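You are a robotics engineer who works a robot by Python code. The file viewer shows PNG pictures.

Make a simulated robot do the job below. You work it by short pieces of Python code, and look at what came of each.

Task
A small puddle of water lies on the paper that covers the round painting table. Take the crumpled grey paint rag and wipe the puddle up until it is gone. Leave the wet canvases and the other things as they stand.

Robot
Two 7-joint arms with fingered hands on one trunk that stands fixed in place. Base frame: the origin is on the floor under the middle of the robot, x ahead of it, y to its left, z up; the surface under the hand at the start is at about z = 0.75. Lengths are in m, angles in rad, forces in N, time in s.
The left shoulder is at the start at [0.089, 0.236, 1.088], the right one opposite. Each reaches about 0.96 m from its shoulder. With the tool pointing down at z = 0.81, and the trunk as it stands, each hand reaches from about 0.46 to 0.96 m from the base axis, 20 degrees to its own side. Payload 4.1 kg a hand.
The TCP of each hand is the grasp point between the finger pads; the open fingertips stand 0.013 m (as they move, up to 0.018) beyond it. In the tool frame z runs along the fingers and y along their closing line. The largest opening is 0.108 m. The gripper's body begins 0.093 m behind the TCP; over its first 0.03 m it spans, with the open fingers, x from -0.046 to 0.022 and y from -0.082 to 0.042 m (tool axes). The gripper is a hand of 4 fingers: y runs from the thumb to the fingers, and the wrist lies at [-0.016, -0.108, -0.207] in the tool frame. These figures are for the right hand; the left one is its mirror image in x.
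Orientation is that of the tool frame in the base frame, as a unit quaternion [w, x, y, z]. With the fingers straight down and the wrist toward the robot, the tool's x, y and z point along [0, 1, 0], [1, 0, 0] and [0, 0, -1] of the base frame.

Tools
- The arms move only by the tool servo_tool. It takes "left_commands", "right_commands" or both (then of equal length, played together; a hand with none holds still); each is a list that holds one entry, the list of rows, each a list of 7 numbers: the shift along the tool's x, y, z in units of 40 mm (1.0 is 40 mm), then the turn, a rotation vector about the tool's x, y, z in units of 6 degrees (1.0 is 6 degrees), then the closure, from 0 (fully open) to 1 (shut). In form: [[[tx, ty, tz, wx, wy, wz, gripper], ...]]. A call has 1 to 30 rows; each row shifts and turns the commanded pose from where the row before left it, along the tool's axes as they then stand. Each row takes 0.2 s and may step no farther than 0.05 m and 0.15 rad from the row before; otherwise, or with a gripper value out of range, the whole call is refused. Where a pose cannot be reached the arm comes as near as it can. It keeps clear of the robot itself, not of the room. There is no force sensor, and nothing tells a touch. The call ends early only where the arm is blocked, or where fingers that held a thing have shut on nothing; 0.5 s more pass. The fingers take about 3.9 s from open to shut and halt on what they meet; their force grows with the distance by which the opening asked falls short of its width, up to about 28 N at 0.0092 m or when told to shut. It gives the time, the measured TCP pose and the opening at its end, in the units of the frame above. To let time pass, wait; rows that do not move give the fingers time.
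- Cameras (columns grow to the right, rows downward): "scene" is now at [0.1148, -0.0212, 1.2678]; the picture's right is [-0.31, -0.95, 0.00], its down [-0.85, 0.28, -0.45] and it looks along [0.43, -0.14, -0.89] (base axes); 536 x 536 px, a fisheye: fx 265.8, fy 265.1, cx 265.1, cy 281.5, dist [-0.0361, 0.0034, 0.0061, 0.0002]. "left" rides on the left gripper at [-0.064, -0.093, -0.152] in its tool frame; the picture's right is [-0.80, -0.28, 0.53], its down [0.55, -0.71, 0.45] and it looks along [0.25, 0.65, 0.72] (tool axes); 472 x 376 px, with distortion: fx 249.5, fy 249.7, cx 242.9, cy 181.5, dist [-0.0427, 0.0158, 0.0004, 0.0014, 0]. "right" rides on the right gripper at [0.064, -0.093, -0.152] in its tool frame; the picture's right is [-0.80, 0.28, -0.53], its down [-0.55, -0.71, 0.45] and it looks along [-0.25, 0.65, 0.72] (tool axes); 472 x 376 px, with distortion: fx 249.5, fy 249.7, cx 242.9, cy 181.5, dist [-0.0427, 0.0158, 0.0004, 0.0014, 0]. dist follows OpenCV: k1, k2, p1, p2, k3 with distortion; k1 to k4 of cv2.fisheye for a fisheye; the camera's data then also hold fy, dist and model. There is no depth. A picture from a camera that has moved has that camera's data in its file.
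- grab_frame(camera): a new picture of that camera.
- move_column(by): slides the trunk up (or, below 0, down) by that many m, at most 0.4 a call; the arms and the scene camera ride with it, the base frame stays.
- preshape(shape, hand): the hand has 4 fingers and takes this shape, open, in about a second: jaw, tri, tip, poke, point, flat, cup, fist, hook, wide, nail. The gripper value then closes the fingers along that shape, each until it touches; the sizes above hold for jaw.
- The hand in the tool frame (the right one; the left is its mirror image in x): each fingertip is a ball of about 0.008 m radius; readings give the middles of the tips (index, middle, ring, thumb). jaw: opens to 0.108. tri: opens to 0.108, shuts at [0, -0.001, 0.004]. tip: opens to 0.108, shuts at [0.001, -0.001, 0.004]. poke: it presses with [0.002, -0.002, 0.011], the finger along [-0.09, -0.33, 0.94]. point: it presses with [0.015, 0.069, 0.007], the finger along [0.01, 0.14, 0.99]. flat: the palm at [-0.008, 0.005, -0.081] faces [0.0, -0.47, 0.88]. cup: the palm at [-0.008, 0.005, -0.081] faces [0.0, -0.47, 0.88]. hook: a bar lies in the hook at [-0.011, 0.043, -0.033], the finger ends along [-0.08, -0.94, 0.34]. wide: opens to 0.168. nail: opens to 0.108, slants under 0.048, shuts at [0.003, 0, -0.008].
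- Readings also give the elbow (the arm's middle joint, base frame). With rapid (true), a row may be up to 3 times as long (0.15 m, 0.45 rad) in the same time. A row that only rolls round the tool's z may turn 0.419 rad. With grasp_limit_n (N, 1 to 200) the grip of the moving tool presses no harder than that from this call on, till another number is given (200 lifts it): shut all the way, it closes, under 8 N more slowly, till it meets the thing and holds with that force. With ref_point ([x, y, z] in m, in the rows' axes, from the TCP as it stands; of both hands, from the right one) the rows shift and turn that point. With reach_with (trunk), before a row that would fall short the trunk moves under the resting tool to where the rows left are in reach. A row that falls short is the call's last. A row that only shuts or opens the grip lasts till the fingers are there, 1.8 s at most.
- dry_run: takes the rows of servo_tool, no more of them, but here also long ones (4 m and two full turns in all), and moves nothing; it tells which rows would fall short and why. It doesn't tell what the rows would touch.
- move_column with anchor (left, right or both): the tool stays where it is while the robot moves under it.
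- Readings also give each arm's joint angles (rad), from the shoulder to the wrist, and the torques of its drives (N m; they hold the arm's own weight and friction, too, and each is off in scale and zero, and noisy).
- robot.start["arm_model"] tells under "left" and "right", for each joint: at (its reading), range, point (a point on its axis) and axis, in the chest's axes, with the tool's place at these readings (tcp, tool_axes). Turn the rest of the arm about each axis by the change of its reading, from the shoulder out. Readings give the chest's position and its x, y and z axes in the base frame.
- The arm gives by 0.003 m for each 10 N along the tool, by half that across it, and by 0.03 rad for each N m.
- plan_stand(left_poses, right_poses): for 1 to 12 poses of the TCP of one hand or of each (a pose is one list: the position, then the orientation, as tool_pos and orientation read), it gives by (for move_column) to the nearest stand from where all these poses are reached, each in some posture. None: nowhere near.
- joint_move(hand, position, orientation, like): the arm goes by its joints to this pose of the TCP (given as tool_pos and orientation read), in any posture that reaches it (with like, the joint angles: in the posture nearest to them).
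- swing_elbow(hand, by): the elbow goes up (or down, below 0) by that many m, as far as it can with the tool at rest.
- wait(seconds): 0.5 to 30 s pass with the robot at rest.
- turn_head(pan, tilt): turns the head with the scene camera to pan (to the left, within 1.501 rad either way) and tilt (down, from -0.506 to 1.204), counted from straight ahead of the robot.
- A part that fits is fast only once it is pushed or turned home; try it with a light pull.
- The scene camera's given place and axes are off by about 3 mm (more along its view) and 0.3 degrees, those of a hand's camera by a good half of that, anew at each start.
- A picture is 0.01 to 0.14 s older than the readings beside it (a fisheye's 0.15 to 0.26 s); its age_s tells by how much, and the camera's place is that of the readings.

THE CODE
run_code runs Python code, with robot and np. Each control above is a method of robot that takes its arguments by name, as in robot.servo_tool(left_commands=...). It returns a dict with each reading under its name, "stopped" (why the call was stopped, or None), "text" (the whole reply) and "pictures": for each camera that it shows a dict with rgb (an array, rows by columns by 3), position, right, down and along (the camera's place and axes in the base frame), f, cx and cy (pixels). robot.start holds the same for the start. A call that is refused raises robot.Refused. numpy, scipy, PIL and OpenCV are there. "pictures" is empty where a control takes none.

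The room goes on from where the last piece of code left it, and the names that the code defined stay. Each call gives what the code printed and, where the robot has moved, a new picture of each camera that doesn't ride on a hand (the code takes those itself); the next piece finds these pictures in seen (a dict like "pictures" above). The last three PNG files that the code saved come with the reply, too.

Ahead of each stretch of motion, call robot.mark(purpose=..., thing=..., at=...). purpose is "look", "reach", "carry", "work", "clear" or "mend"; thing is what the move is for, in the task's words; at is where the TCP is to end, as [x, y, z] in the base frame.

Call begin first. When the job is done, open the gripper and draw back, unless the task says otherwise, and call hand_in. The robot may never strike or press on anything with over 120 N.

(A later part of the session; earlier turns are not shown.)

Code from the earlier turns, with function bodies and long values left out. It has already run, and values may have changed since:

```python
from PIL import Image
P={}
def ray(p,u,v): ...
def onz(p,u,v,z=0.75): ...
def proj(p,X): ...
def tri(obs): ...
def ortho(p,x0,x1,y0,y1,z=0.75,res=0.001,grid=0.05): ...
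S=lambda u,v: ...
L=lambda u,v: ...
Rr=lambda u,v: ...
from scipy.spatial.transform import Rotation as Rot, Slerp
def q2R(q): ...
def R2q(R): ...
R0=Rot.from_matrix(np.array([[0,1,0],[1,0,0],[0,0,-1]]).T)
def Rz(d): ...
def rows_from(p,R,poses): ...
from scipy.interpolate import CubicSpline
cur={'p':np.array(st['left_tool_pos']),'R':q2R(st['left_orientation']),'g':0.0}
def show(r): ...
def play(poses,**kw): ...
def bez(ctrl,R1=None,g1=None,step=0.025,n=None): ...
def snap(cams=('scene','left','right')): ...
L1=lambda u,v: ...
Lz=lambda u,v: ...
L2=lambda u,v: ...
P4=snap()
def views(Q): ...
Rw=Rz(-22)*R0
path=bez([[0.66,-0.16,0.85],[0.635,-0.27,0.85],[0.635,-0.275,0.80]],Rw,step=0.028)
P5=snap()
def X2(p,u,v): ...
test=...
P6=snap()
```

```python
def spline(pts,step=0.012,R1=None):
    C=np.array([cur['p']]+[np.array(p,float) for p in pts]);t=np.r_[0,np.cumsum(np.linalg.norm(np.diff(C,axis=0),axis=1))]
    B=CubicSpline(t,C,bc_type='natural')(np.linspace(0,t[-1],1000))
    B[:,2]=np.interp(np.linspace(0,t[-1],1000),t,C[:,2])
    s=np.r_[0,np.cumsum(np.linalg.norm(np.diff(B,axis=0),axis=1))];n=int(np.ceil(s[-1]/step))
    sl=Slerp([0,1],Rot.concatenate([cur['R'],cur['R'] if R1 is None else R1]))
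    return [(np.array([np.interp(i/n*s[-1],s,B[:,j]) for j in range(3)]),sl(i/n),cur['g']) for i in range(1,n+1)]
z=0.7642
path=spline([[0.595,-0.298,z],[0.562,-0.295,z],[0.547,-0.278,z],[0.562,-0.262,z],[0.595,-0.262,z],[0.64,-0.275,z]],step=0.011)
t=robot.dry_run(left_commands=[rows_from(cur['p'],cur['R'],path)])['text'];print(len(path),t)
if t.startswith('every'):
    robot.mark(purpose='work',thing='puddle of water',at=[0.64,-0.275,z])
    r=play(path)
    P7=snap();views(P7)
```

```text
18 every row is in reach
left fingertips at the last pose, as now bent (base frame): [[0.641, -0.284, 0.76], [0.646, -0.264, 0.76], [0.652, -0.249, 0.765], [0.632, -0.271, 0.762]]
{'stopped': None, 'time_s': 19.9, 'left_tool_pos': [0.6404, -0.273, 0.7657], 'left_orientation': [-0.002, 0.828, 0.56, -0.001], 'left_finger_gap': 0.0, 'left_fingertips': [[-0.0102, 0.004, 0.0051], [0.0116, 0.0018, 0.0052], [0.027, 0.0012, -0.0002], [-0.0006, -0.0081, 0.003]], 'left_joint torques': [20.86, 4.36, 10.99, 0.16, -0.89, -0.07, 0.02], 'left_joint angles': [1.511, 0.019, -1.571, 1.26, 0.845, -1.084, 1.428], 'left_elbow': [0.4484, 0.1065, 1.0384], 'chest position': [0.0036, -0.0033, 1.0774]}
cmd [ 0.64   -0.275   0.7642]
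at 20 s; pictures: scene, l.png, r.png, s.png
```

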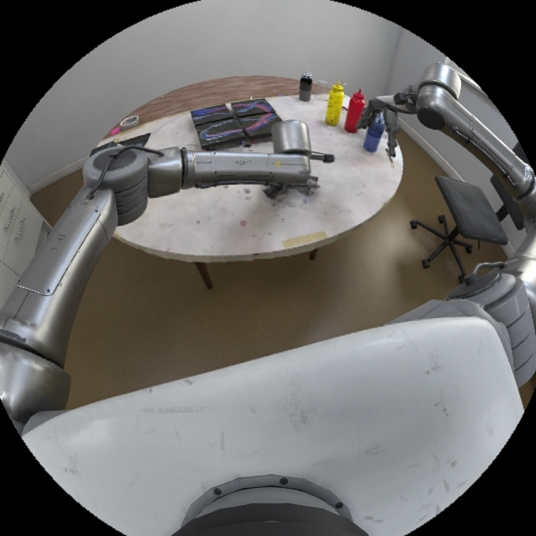

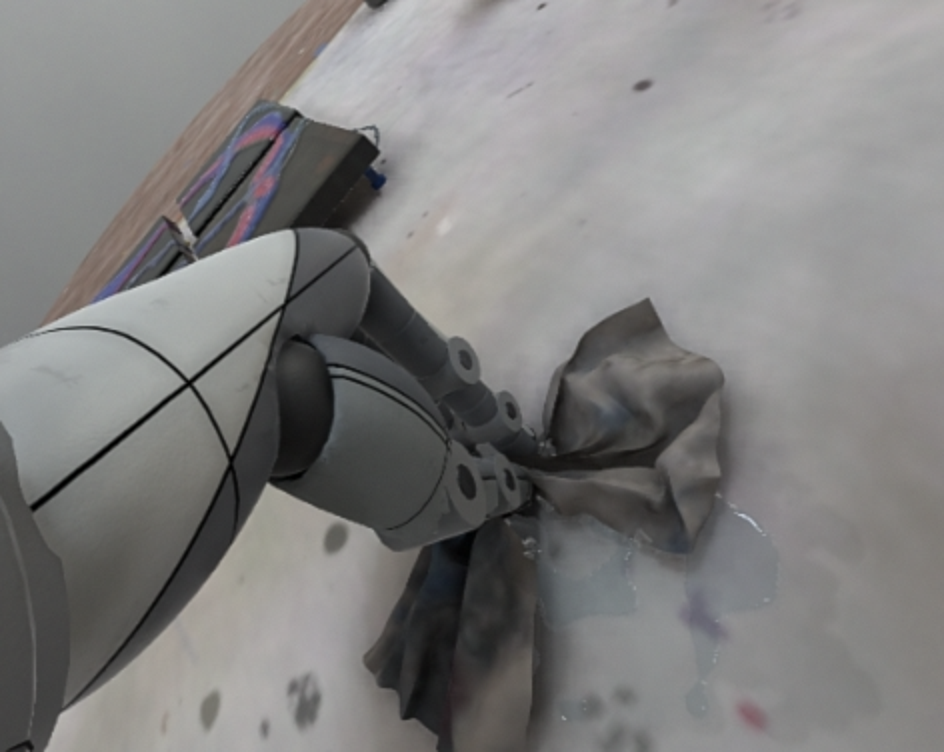

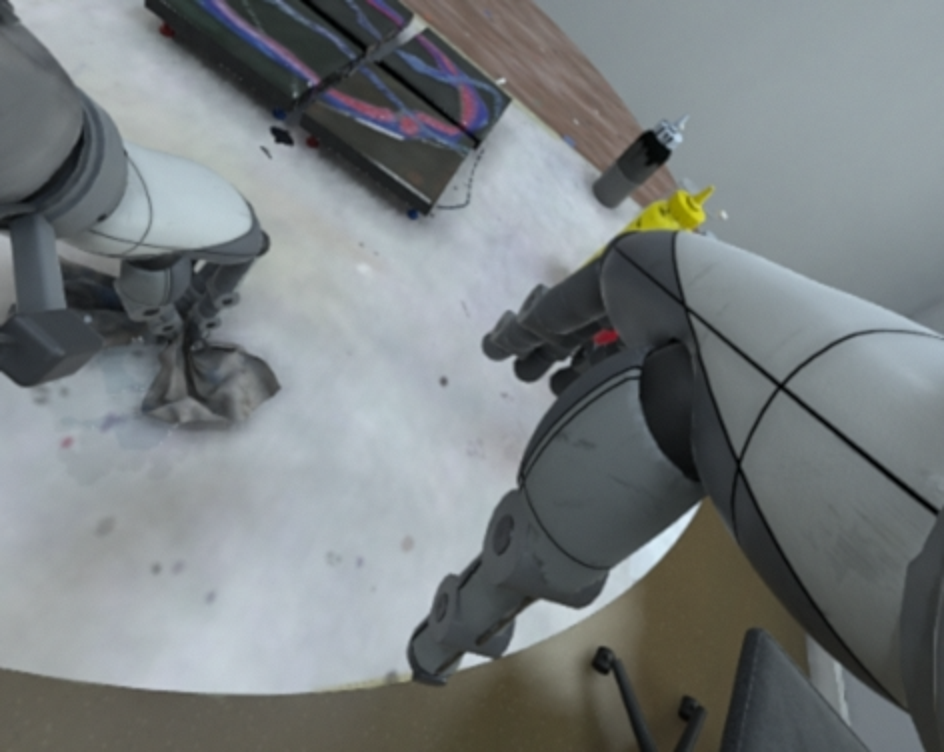

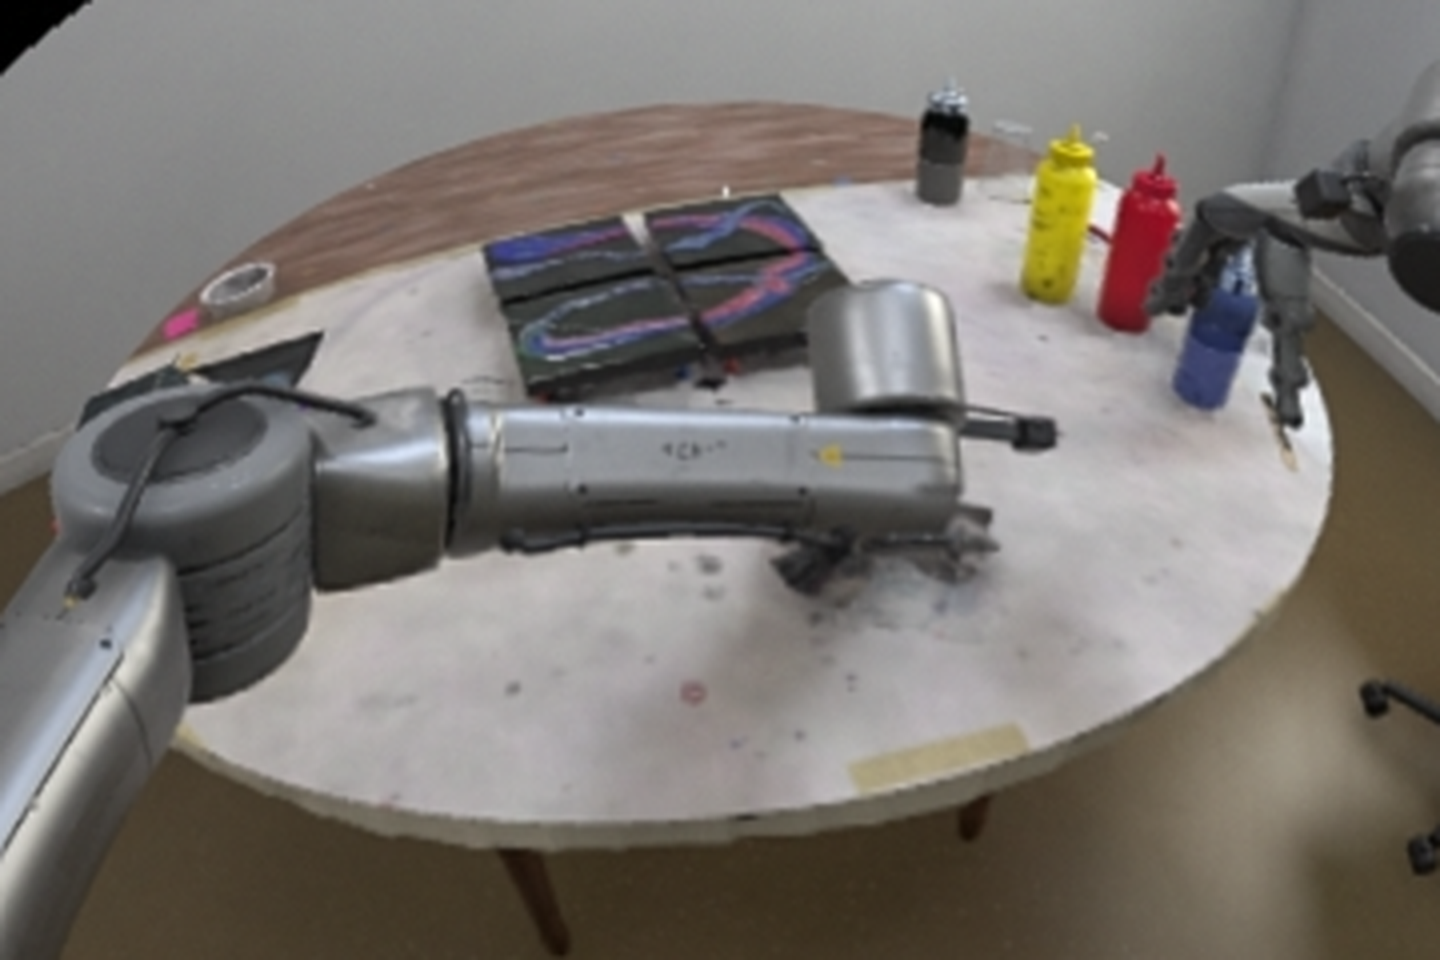

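```python
def enh(im,lo=60,hi=175): return np.clip((im.astype(float)-lo)*255/(hi-lo),0,255).astype(np.uint8)
def wetmap(Q,box=(0.47,0.70,-0.40,-0.16)):
    a=ortho(Q['left'],*box,z=0.7515,res=0.00035,grid=0.02)
    b=ortho(Q['right'],*box,z=0.7515,res=0.00035,grid=0.02)
    Image.fromarray(np.hstack([enh(a),enh(b,90,200)])).save('o.png')
    out=[]
    for c in ('right','scene'):
        n=ortho(Q[c],*box,z=0.7515,res=0.00035,grid=0).astype(float);o=ortho(P[c],*box,z=0.7515,res=0.00035,grid=0).astype(float)
        d=(n+1)/(o+1);d/=np.median(d,axis=(0,1))
        out.append(np.clip(160+(d-1)*700,0,255).astype(np.uint8))
    Image.fromarray(np.hstack(out)).save('d.png')
wetmap(P7)
```

```text
at 20 s; pictures: o.png, d.png
```

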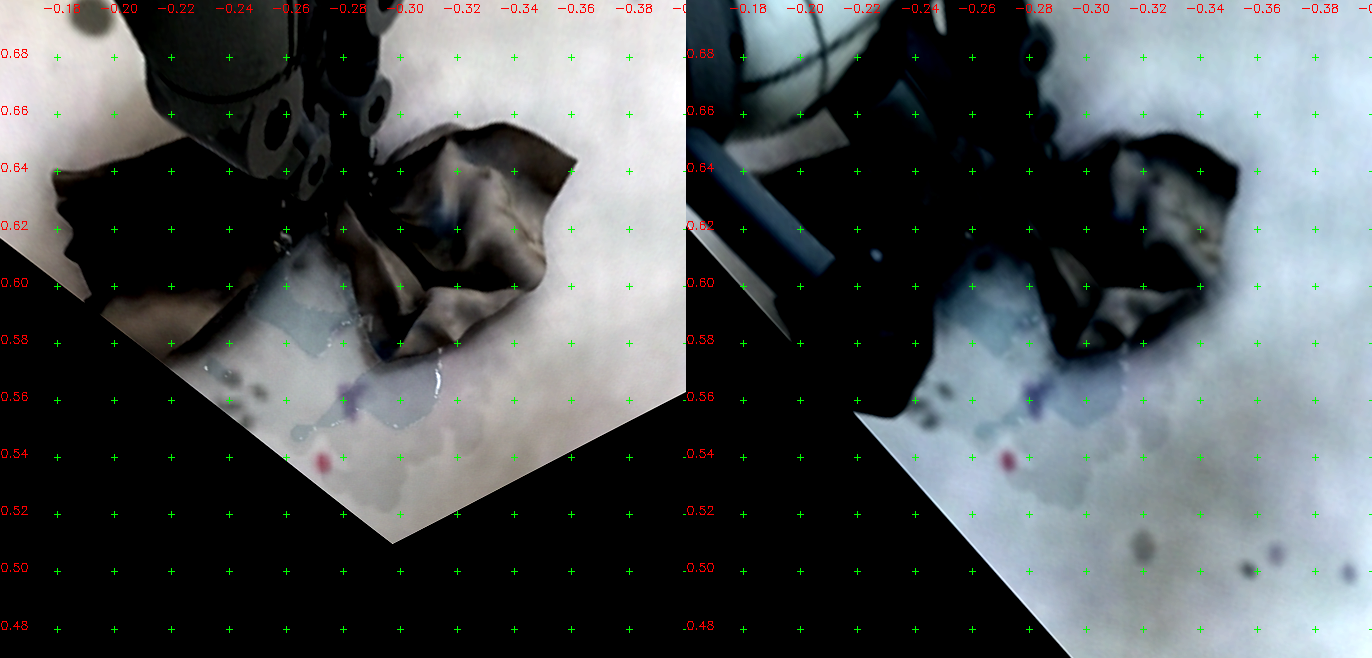

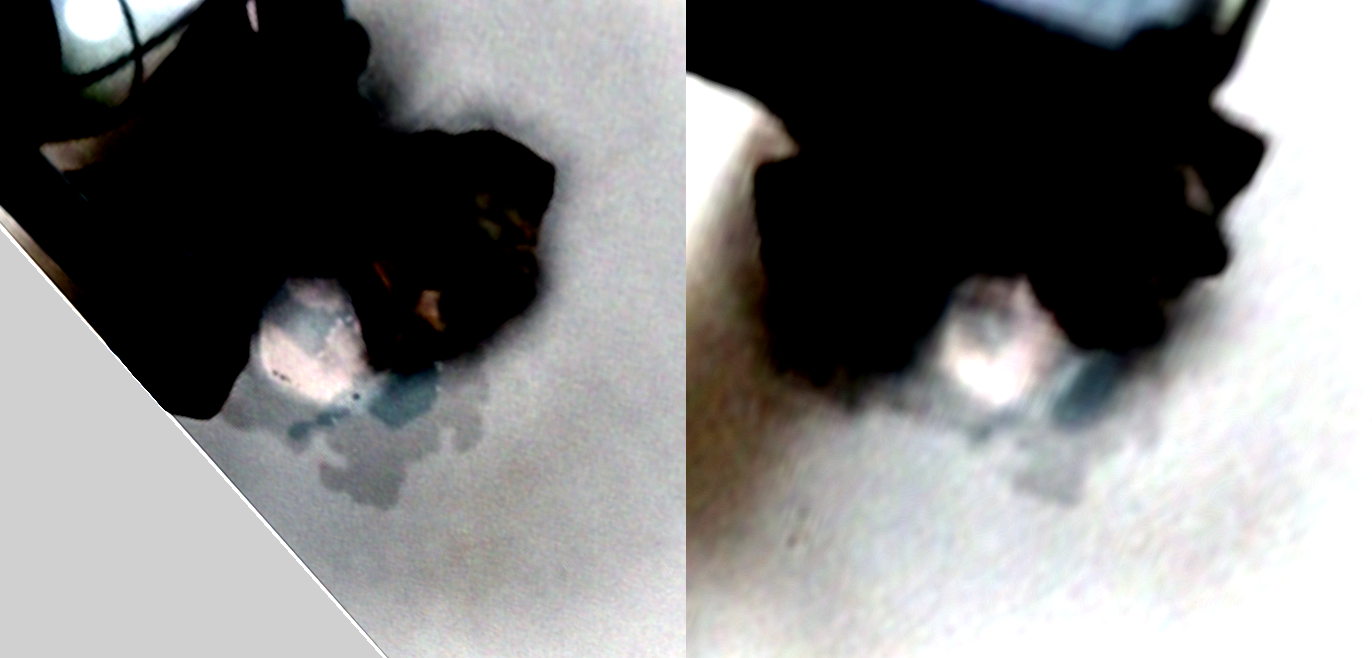

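```python
z=0.7640
path=spline([[0.615,-0.297,z],[0.58,-0.308,z],[0.548,-0.295,z],[0.548,-0.26,z],[0.58,-0.235,z],[0.612,-0.25,z],[0.612,-0.285,z],[0.582,-0.30,z],[0.562,-0.278,z],[0.578,-0.252,z],[0.615,-0.245,z],[0.655,-0.25,z]],step=0.008)
ok=True
t=robot.dry_run(left_commands=[rows_from(cur['p'],cur['R'],path[1::2])])['text'];print(len(path),t)
if t.startswith('every'):
    robot.mark(purpose='work',thing='puddle of water',at=[0.655,-0.25,z])
    r=play(path)
    P8=snap();views(P8);wetmap(P8)
    Image.fromarray(P8['left']['rgb']).resize((944,752),Image.BICUBIC).save('l.png')
```

```text
55 every row is in reach
left fingertips at the last pose, as now bent (base frame): [[0.647, -0.258, 0.76], [0.653, -0.238, 0.76], [0.658, -0.223, 0.765], [0.639, -0.245, 0.762]]
{'stopped': None, 'time_s': 32.1, 'left_tool_pos': [0.6561, -0.2484, 0.7659], 'left_orientation': [-0.001, 0.828, 0.561, 0.002], 'left_finger_gap': 0.0, 'left_fingertips': [[-0.0102, 0.004, 0.0051], [0.0116, 0.0018, 0.0052], [0.027, 0.0012, -0.0002], [-0.0006, -0.0081, 0.003]], 'left_joint torques': [22.63, 4.97, 10.7, -0.3, -0.74, 0.08, -0.01], 'left_joint angles': [1.557, 0.084, -1.649, 1.306, 0.887, -1.014, 1.468], 'left_elbow': [0.4581, 0.1285, 1.057], 'chest position': [0.0038, -0.0034, 1.0769]}
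cmd [ 0.655 -0.25   0.764]
at 32 s; pictures: scene, o.png, d.png, l.png
```

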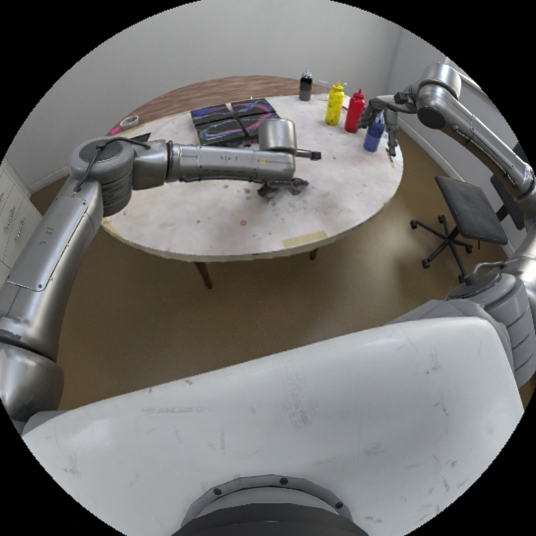

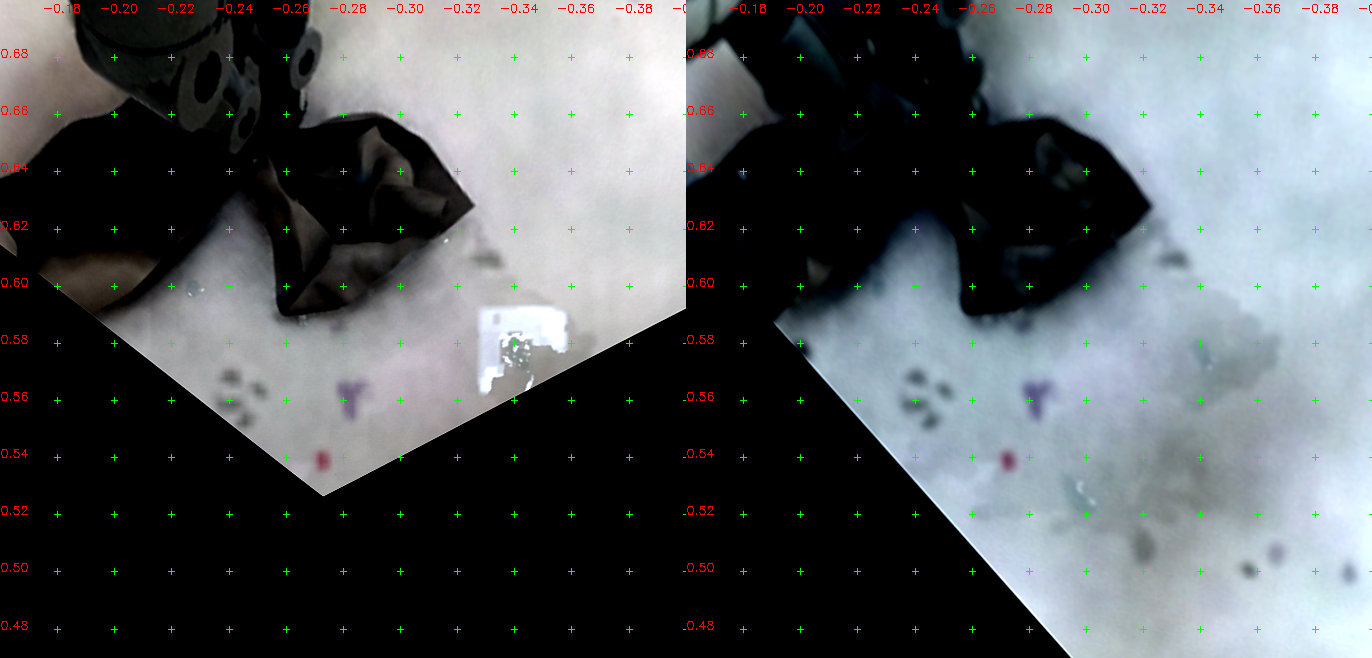

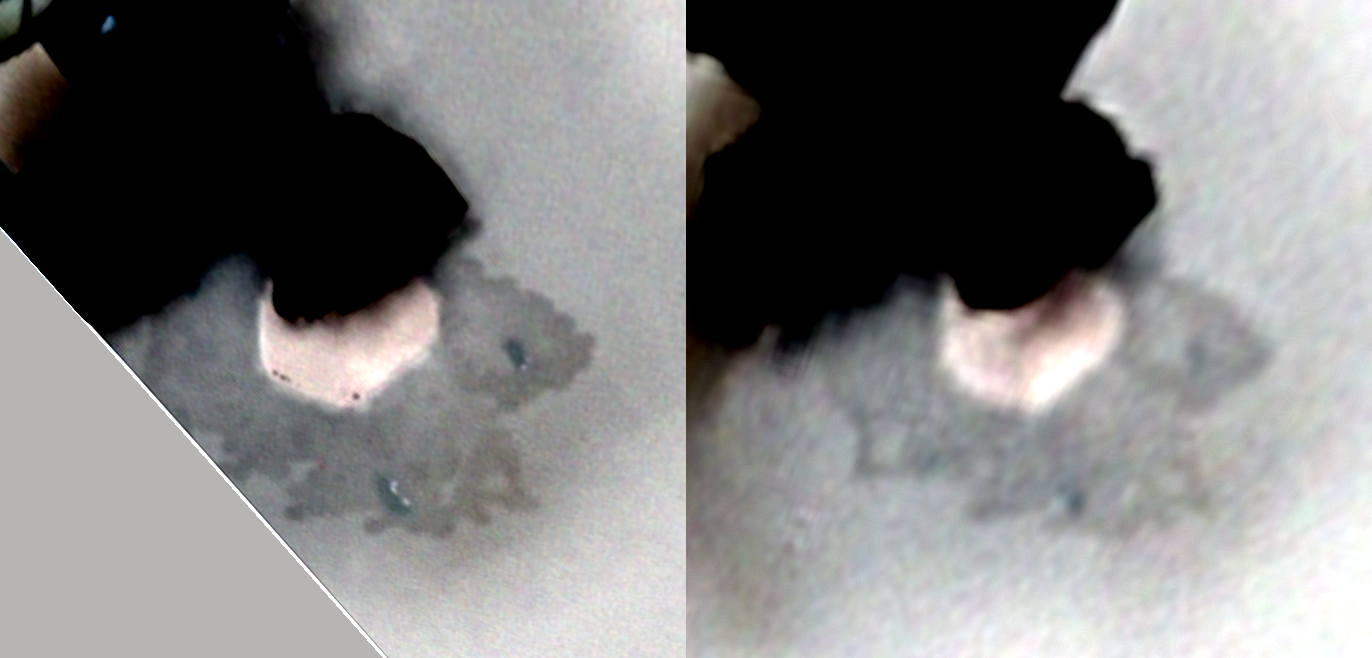

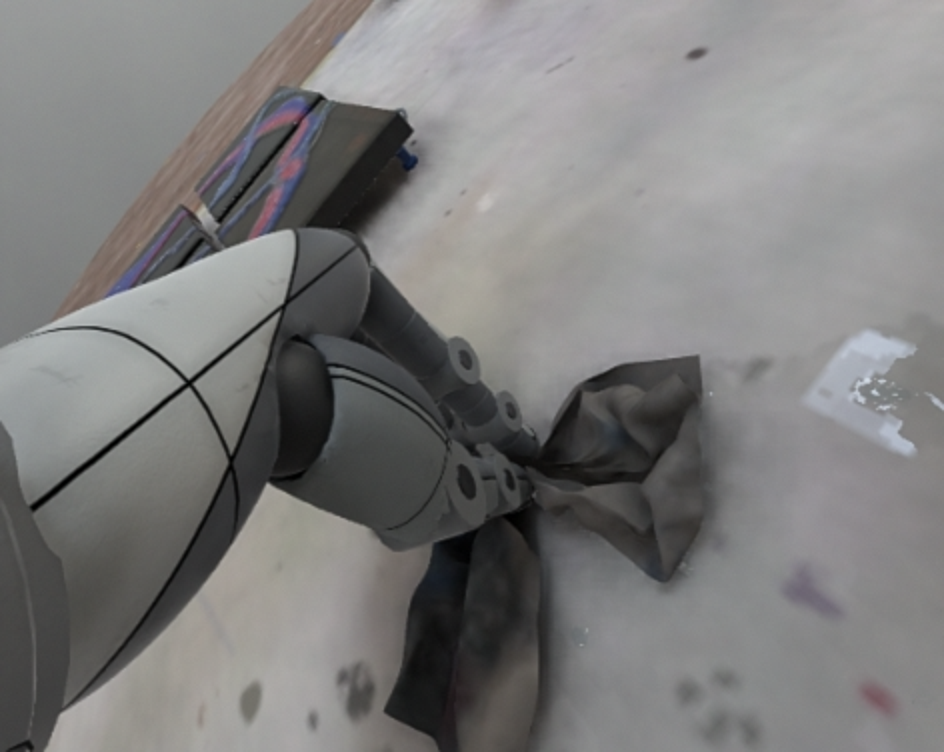

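```python
z=0.7635
Rw2=Rz(-30)*R0
path=spline([[0.645,-0.29,z],[0.615,-0.328,z],[0.578,-0.338,z],[0.542,-0.315,z],[0.523,-0.28,z],[0.538,-0.24,z],[0.58,-0.22,z],[0.618,-0.245,z],[0.62,-0.29,z],[0.592,-0.318,z],[0.558,-0.302,z],[0.548,-0.268,z],[0.572,-0.24,z],[0.61,-0.235,z]],step=0.009)
path=[(p,Rz(-22-8*min(1,(i+1)/10))*R0,g) for i,(p,R,g) in enumerate(path)]
t=robot.dry_run(left_commands=[rows_from(cur['p'],cur['R'],path[1::2][:30])])['text'];print(len(path),t)
if t.startswith('every'):
    robot.mark(purpose='work',thing='puddle of water',at=[0.61,-0.235,z])
    r=play(path)
    P9=snap();wetmap(P9)
    Image.fromarray(P9['left']['rgb']).resize((944,752),Image.BICUBIC).save('l.png')
```

```text
66 every row is in reach
left fingertips at the last pose, as now bent (base frame): [[0.558, -0.258, 0.759], [0.567, -0.239, 0.759], [0.574, -0.224, 0.764], [0.552, -0.244, 0.761]]
{'stopped': None, 'time_s': 47.0, 'left_tool_pos': [0.6097, -0.233, 0.7628], 'left_orientation': [0.001, 0.865, 0.502, -0.001], 'left_finger_gap': 0.0, 'left_fingertips': [[-0.0102, 0.004, 0.0051], [0.0116, 0.0018, 0.0052], [0.027, 0.0012, -0.0002], [-0.0004, -0.0074, 0.0029]], 'left_joint torques': [20.35, 5.64, 11.65, 0.45, -0.86, -0.2, 0.04], 'left_joint angles': [1.557, 0.182, -1.689, 1.532, 0.812, -0.983, 1.503], 'left_elbow': [0.4661, 0.1622, 1.0693], 'chest position': [0.0038, -0.0031, 1.0785]}
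cmd [ 0.61   -0.235   0.7635]
at 47 s; pictures: scene, o.png, d.png, l.png
```

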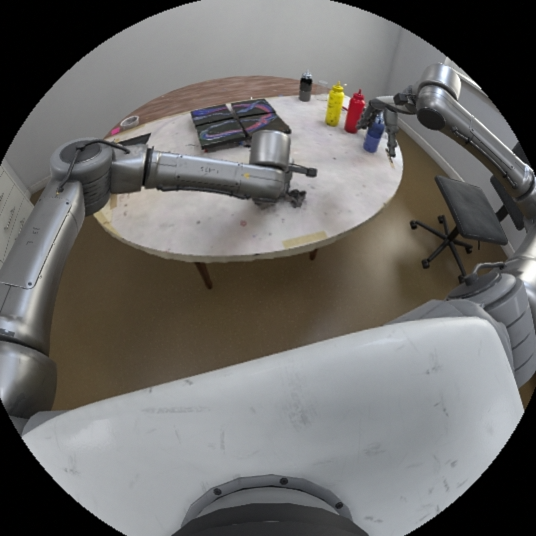

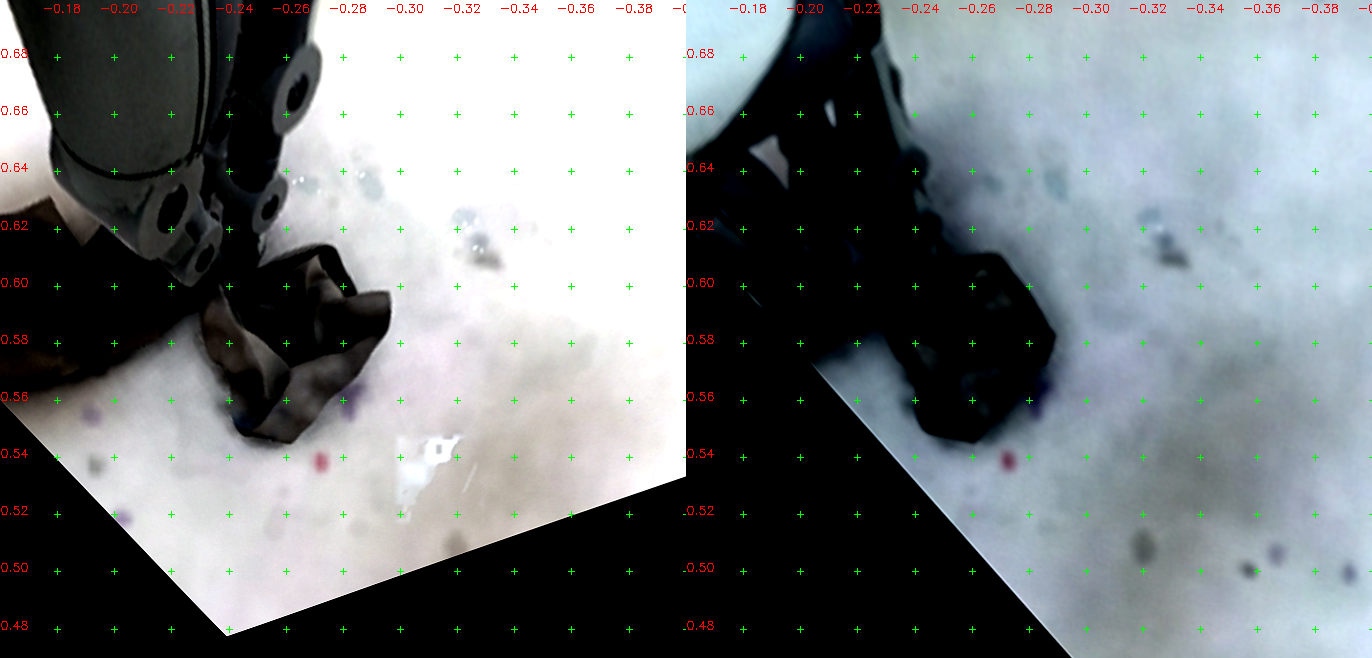

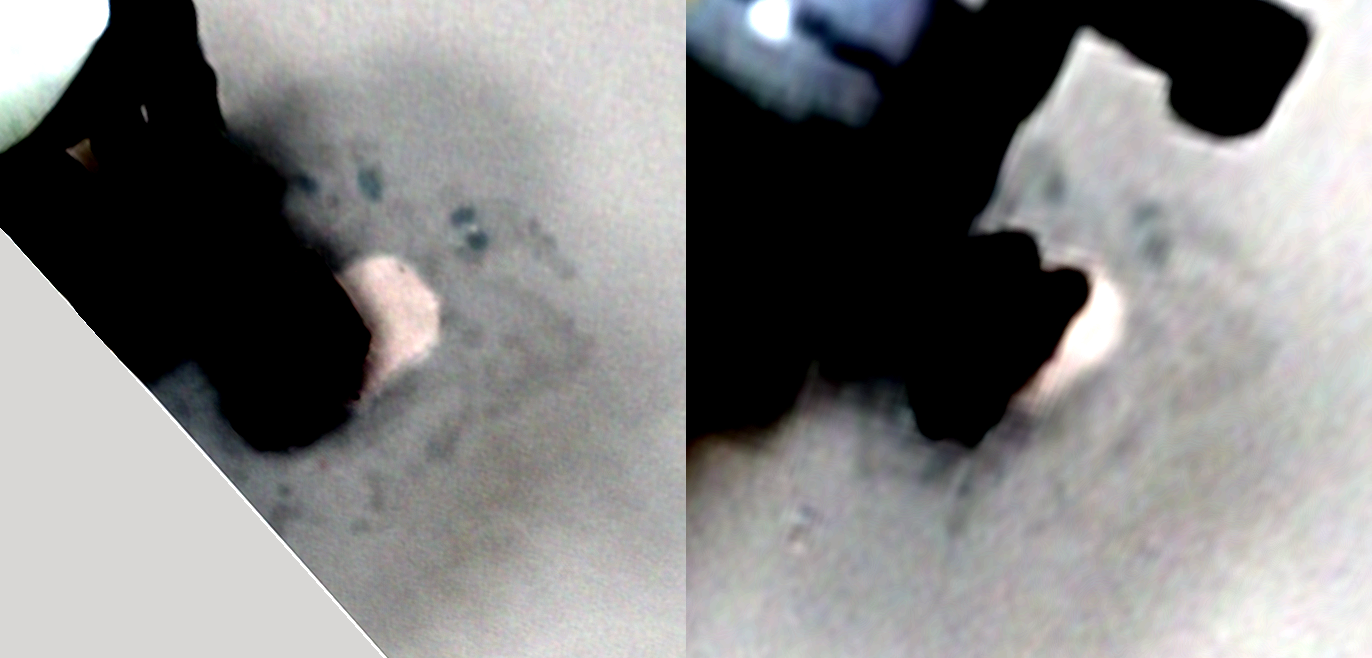

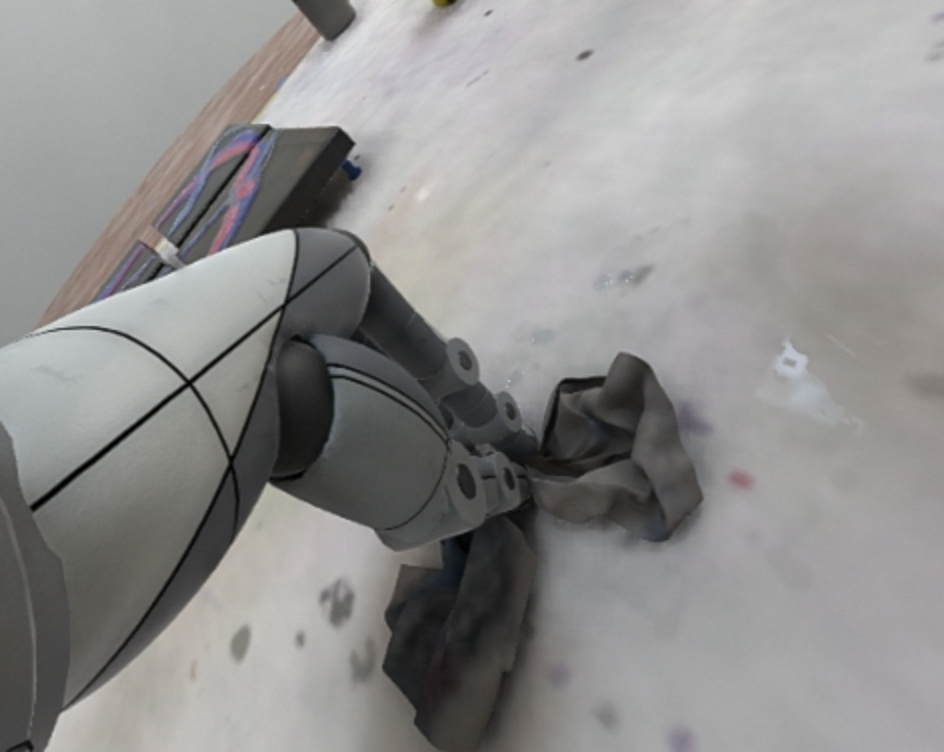

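```python
z=0.7635
path=spline([[0.64,-0.222,z],[0.662,-0.24,z],[0.66,-0.272,z],[0.645,-0.305,z],[0.63,-0.34,z]],step=0.007)
t=robot.dry_run(left_commands=[rows_from(cur['p'],cur['R'],path[:30])])['text'];print(len(path),t)
if t.startswith('every'):
    robot.mark(purpose='work',thing='puddle of water',at=[0.63,-0.34,z])
    r=play(path)
    P10=snap();wetmap(P10,(0.47,0.72,-0.40,-0.13))
    Image.fromarray(P10['left']['rgb']).resize((1416,1128),Image.BICUBIC).save('l.png')
```

```text
25 every row is in reach
left fingertips at the last pose, as now bent (base frame): [[0.629, -0.349, 0.76], [0.638, -0.329, 0.76], [0.645, -0.315, 0.765], [0.623, -0.335, 0.762]]
{'stopped': None, 'time_s': 52.5, 'left_tool_pos': [0.6299, -0.3388, 0.7649], 'left_orientation': [0.002, 0.865, 0.502, 0.001], 'left_finger_gap': 0.0, 'left_fingertips': [[-0.0102, 0.004, 0.0051], [0.0116, 0.0018, 0.0052], [0.027, 0.0012, -0.0002], [-0.0004, -0.0074, 0.0029]], 'left_joint torques': [19.67, 5.9, 8.83, -1.57, -0.9, 0.28, 0.0], 'left_joint angles': [1.614, -0.143, -1.665, 1.033, 1.014, -0.897, 1.299], 'left_elbow': [0.4237, 0.0452, 1.0528], 'chest position': [0.0047, -0.0035, 1.0778]}
cmd [ 0.63   -0.34    0.7635]
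at 52 s; pictures: scene, o.png, d.png, l.png
```

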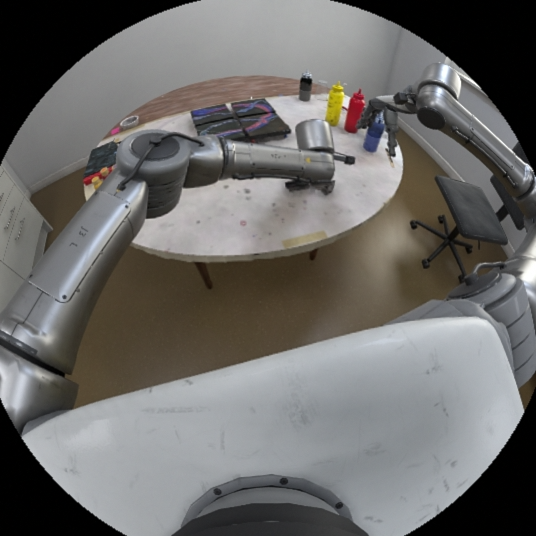

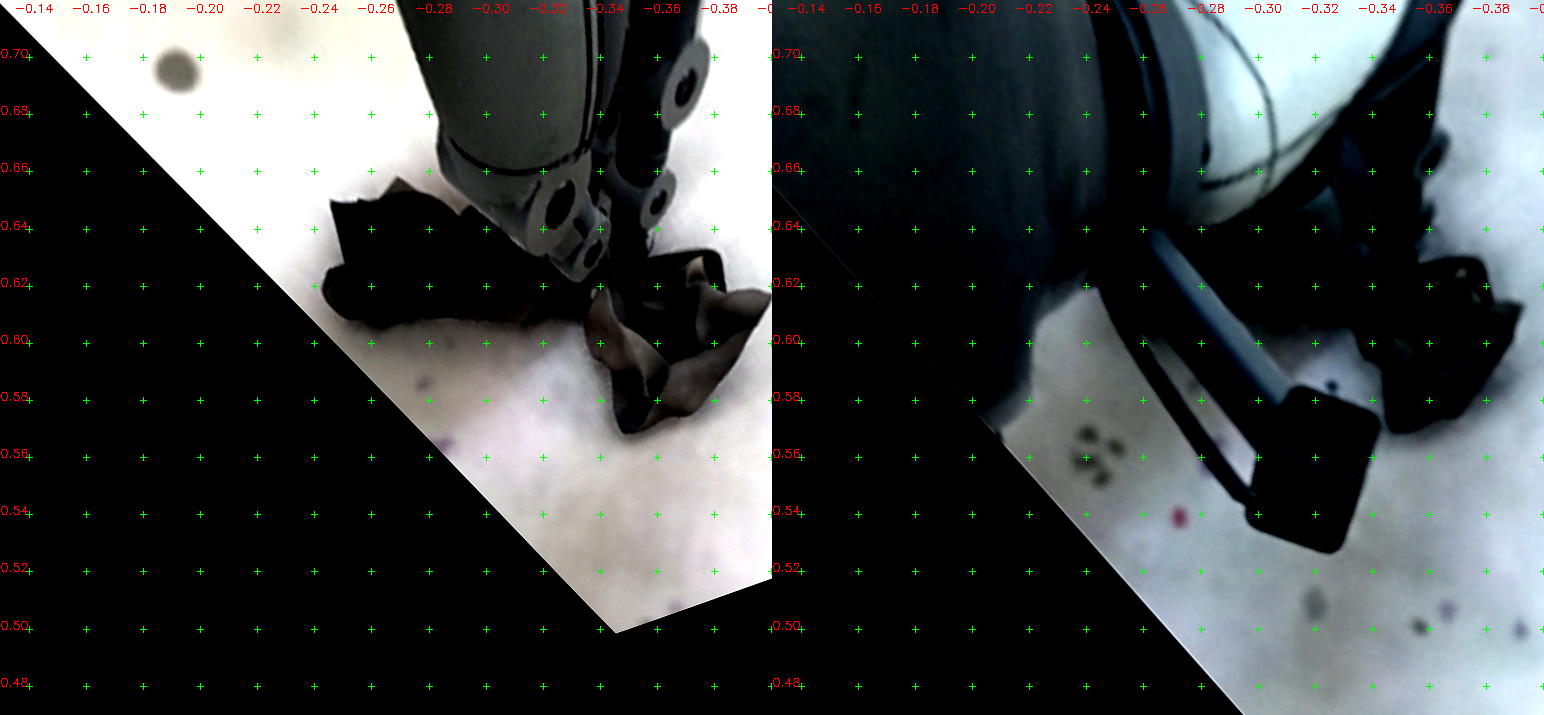

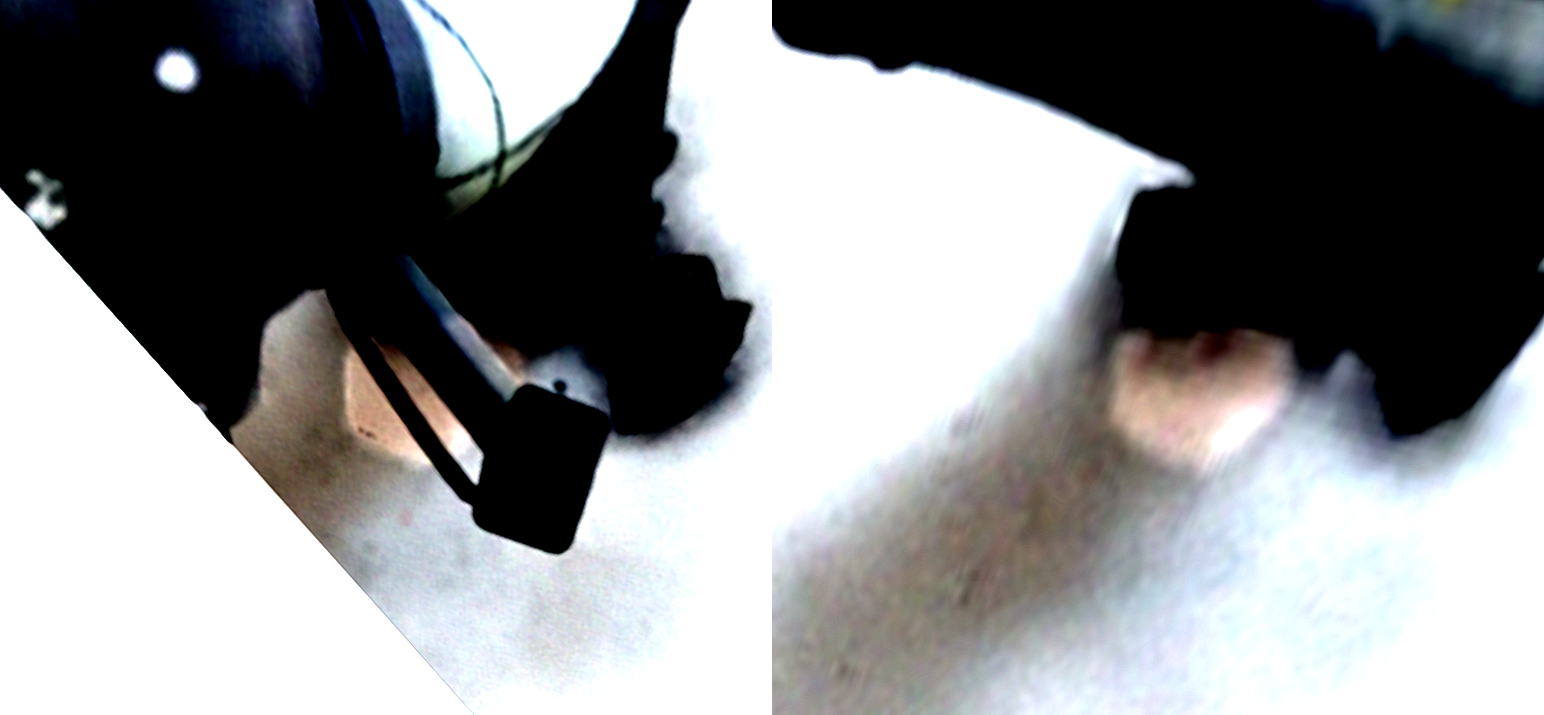

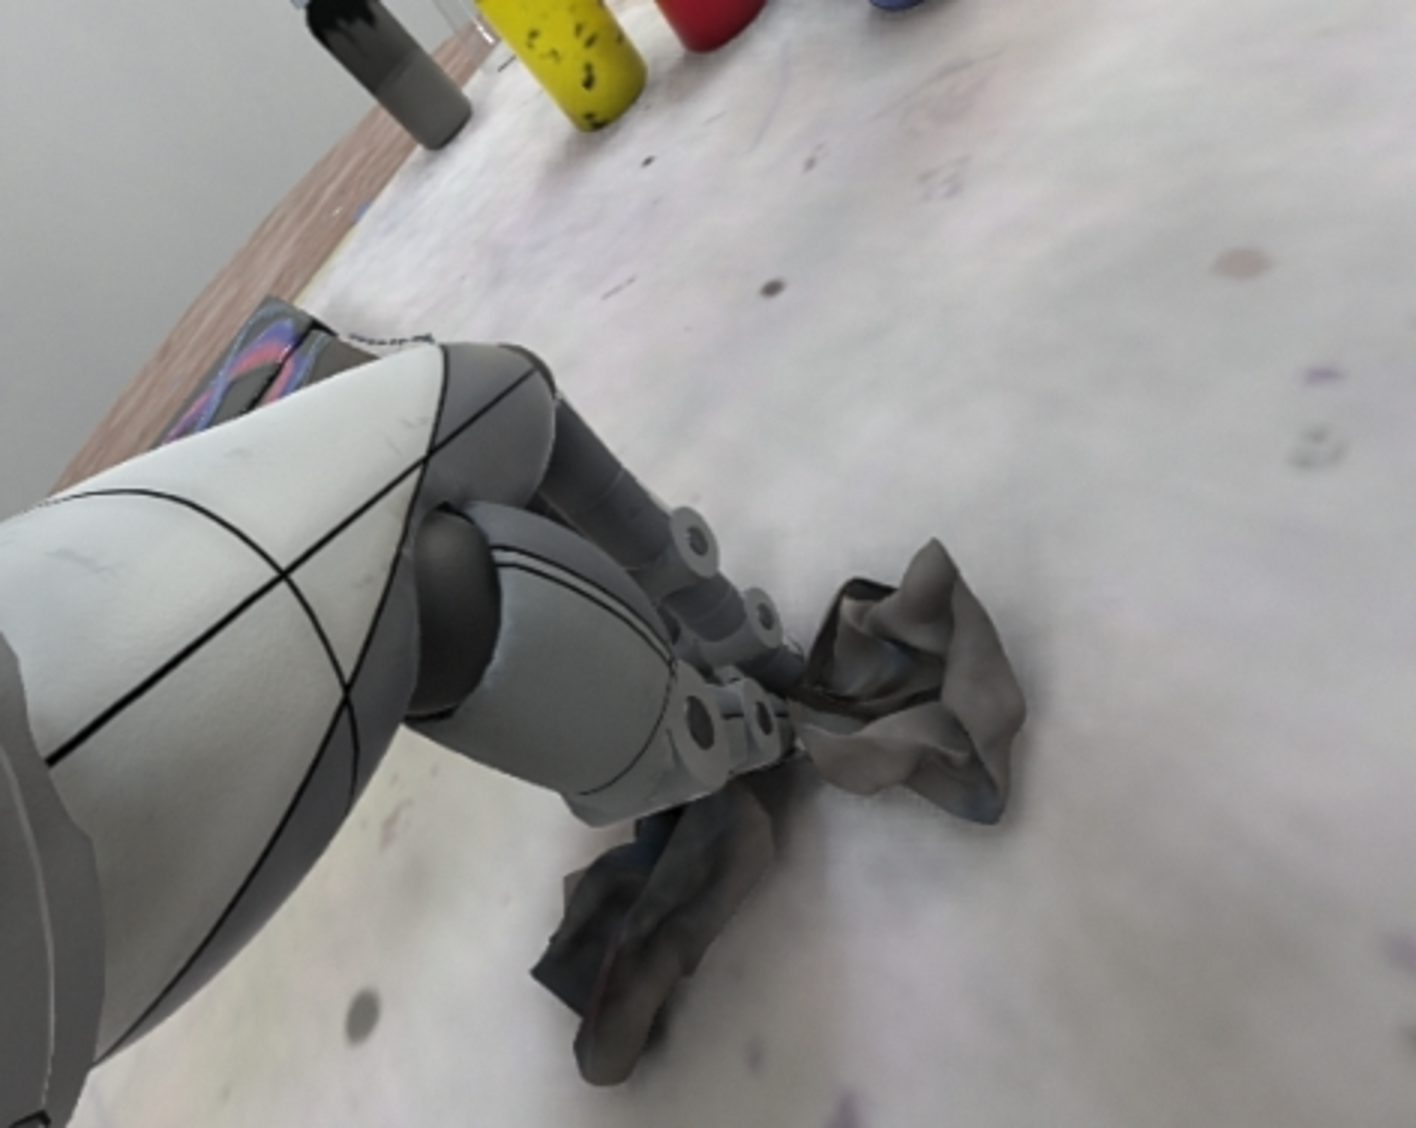

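```python
robot.mark(purpose='work',thing='puddle of water',at=[0.642,-0.23,z])
r=play(spline([[0.64,-0.31,z],[0.644,-0.27,z],[0.642,-0.23,z]],step=0.008))
robot.mark(purpose='carry',thing='crumpled grey paint rag',at=[0.745,0.031,0.768])
r=play(bez([[0.645,-0.215,0.82],[0.68,-0.12,0.83]],Rz(-15)*R0,n=7))
P11=snap();wetmap(P11,(0.47,0.72,-0.42,-0.15))
Image.fromarray(P11['left']['rgb']).resize((1416,1128),Image.BICUBIC).save('l.png')
```

```text
{'stopped': None, 'time_s': 55.8, 'left_tool_pos': [0.6414, -0.2272, 0.7637], 'left_orientation': [0.002, 0.865, 0.502, 0.0], 'left_finger_gap': 0.0, 'left_fingertips': [[-0.0102, 0.004, 0.0051], [0.0116, 0.0018, 0.0052], [0.027, 0.0012, -0.0002], [-0.0004, -0.0074, 0.0029]], 'left_joint torques': [21.47, 4.81, 11.09, -1.82, -0.79, 0.02, -0.01], 'left_joint angles': [1.562, 0.178, -1.696, 1.44, 0.859, -0.918, 1.428], 'left_elbow': [0.4691, 0.1635, 1.0668], 'chest position': [0.0037, -0.0029, 1.0789]}
cmd [ 0.642  -0.23    0.7635]
{'stopped': None, 'time_s': 57.7, 'left_tool_pos': [0.6801, -0.1181, 0.8324], 'left_orientation': [0.001, 0.793, 0.609, 0.004], 'left_finger_gap': 0.0, 'left_fingertips': [[-0.0102, 0.004, 0.0051], [0.0116, 0.0018, 0.0052], [0.027, 0.0012, -0.0002], [-0.0004, -0.0074, 0.0029]], 'left_joint torques': [23.34, 5.23, 12.42, -1.11, -0.8, -0.22, -0.07], 'left_joint angles': [1.618, 0.429, -1.651, 1.651, 0.915, -1.086, 1.562], 'left_elbow': [0.4738, 0.2437, 1.1235], 'chest position': [0.0037, -0.0024, 1.0794]}
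cmd [ 0.68 -0.12  0.83]
at 58 s; pictures: scene, o.png, d.png, l.png
```

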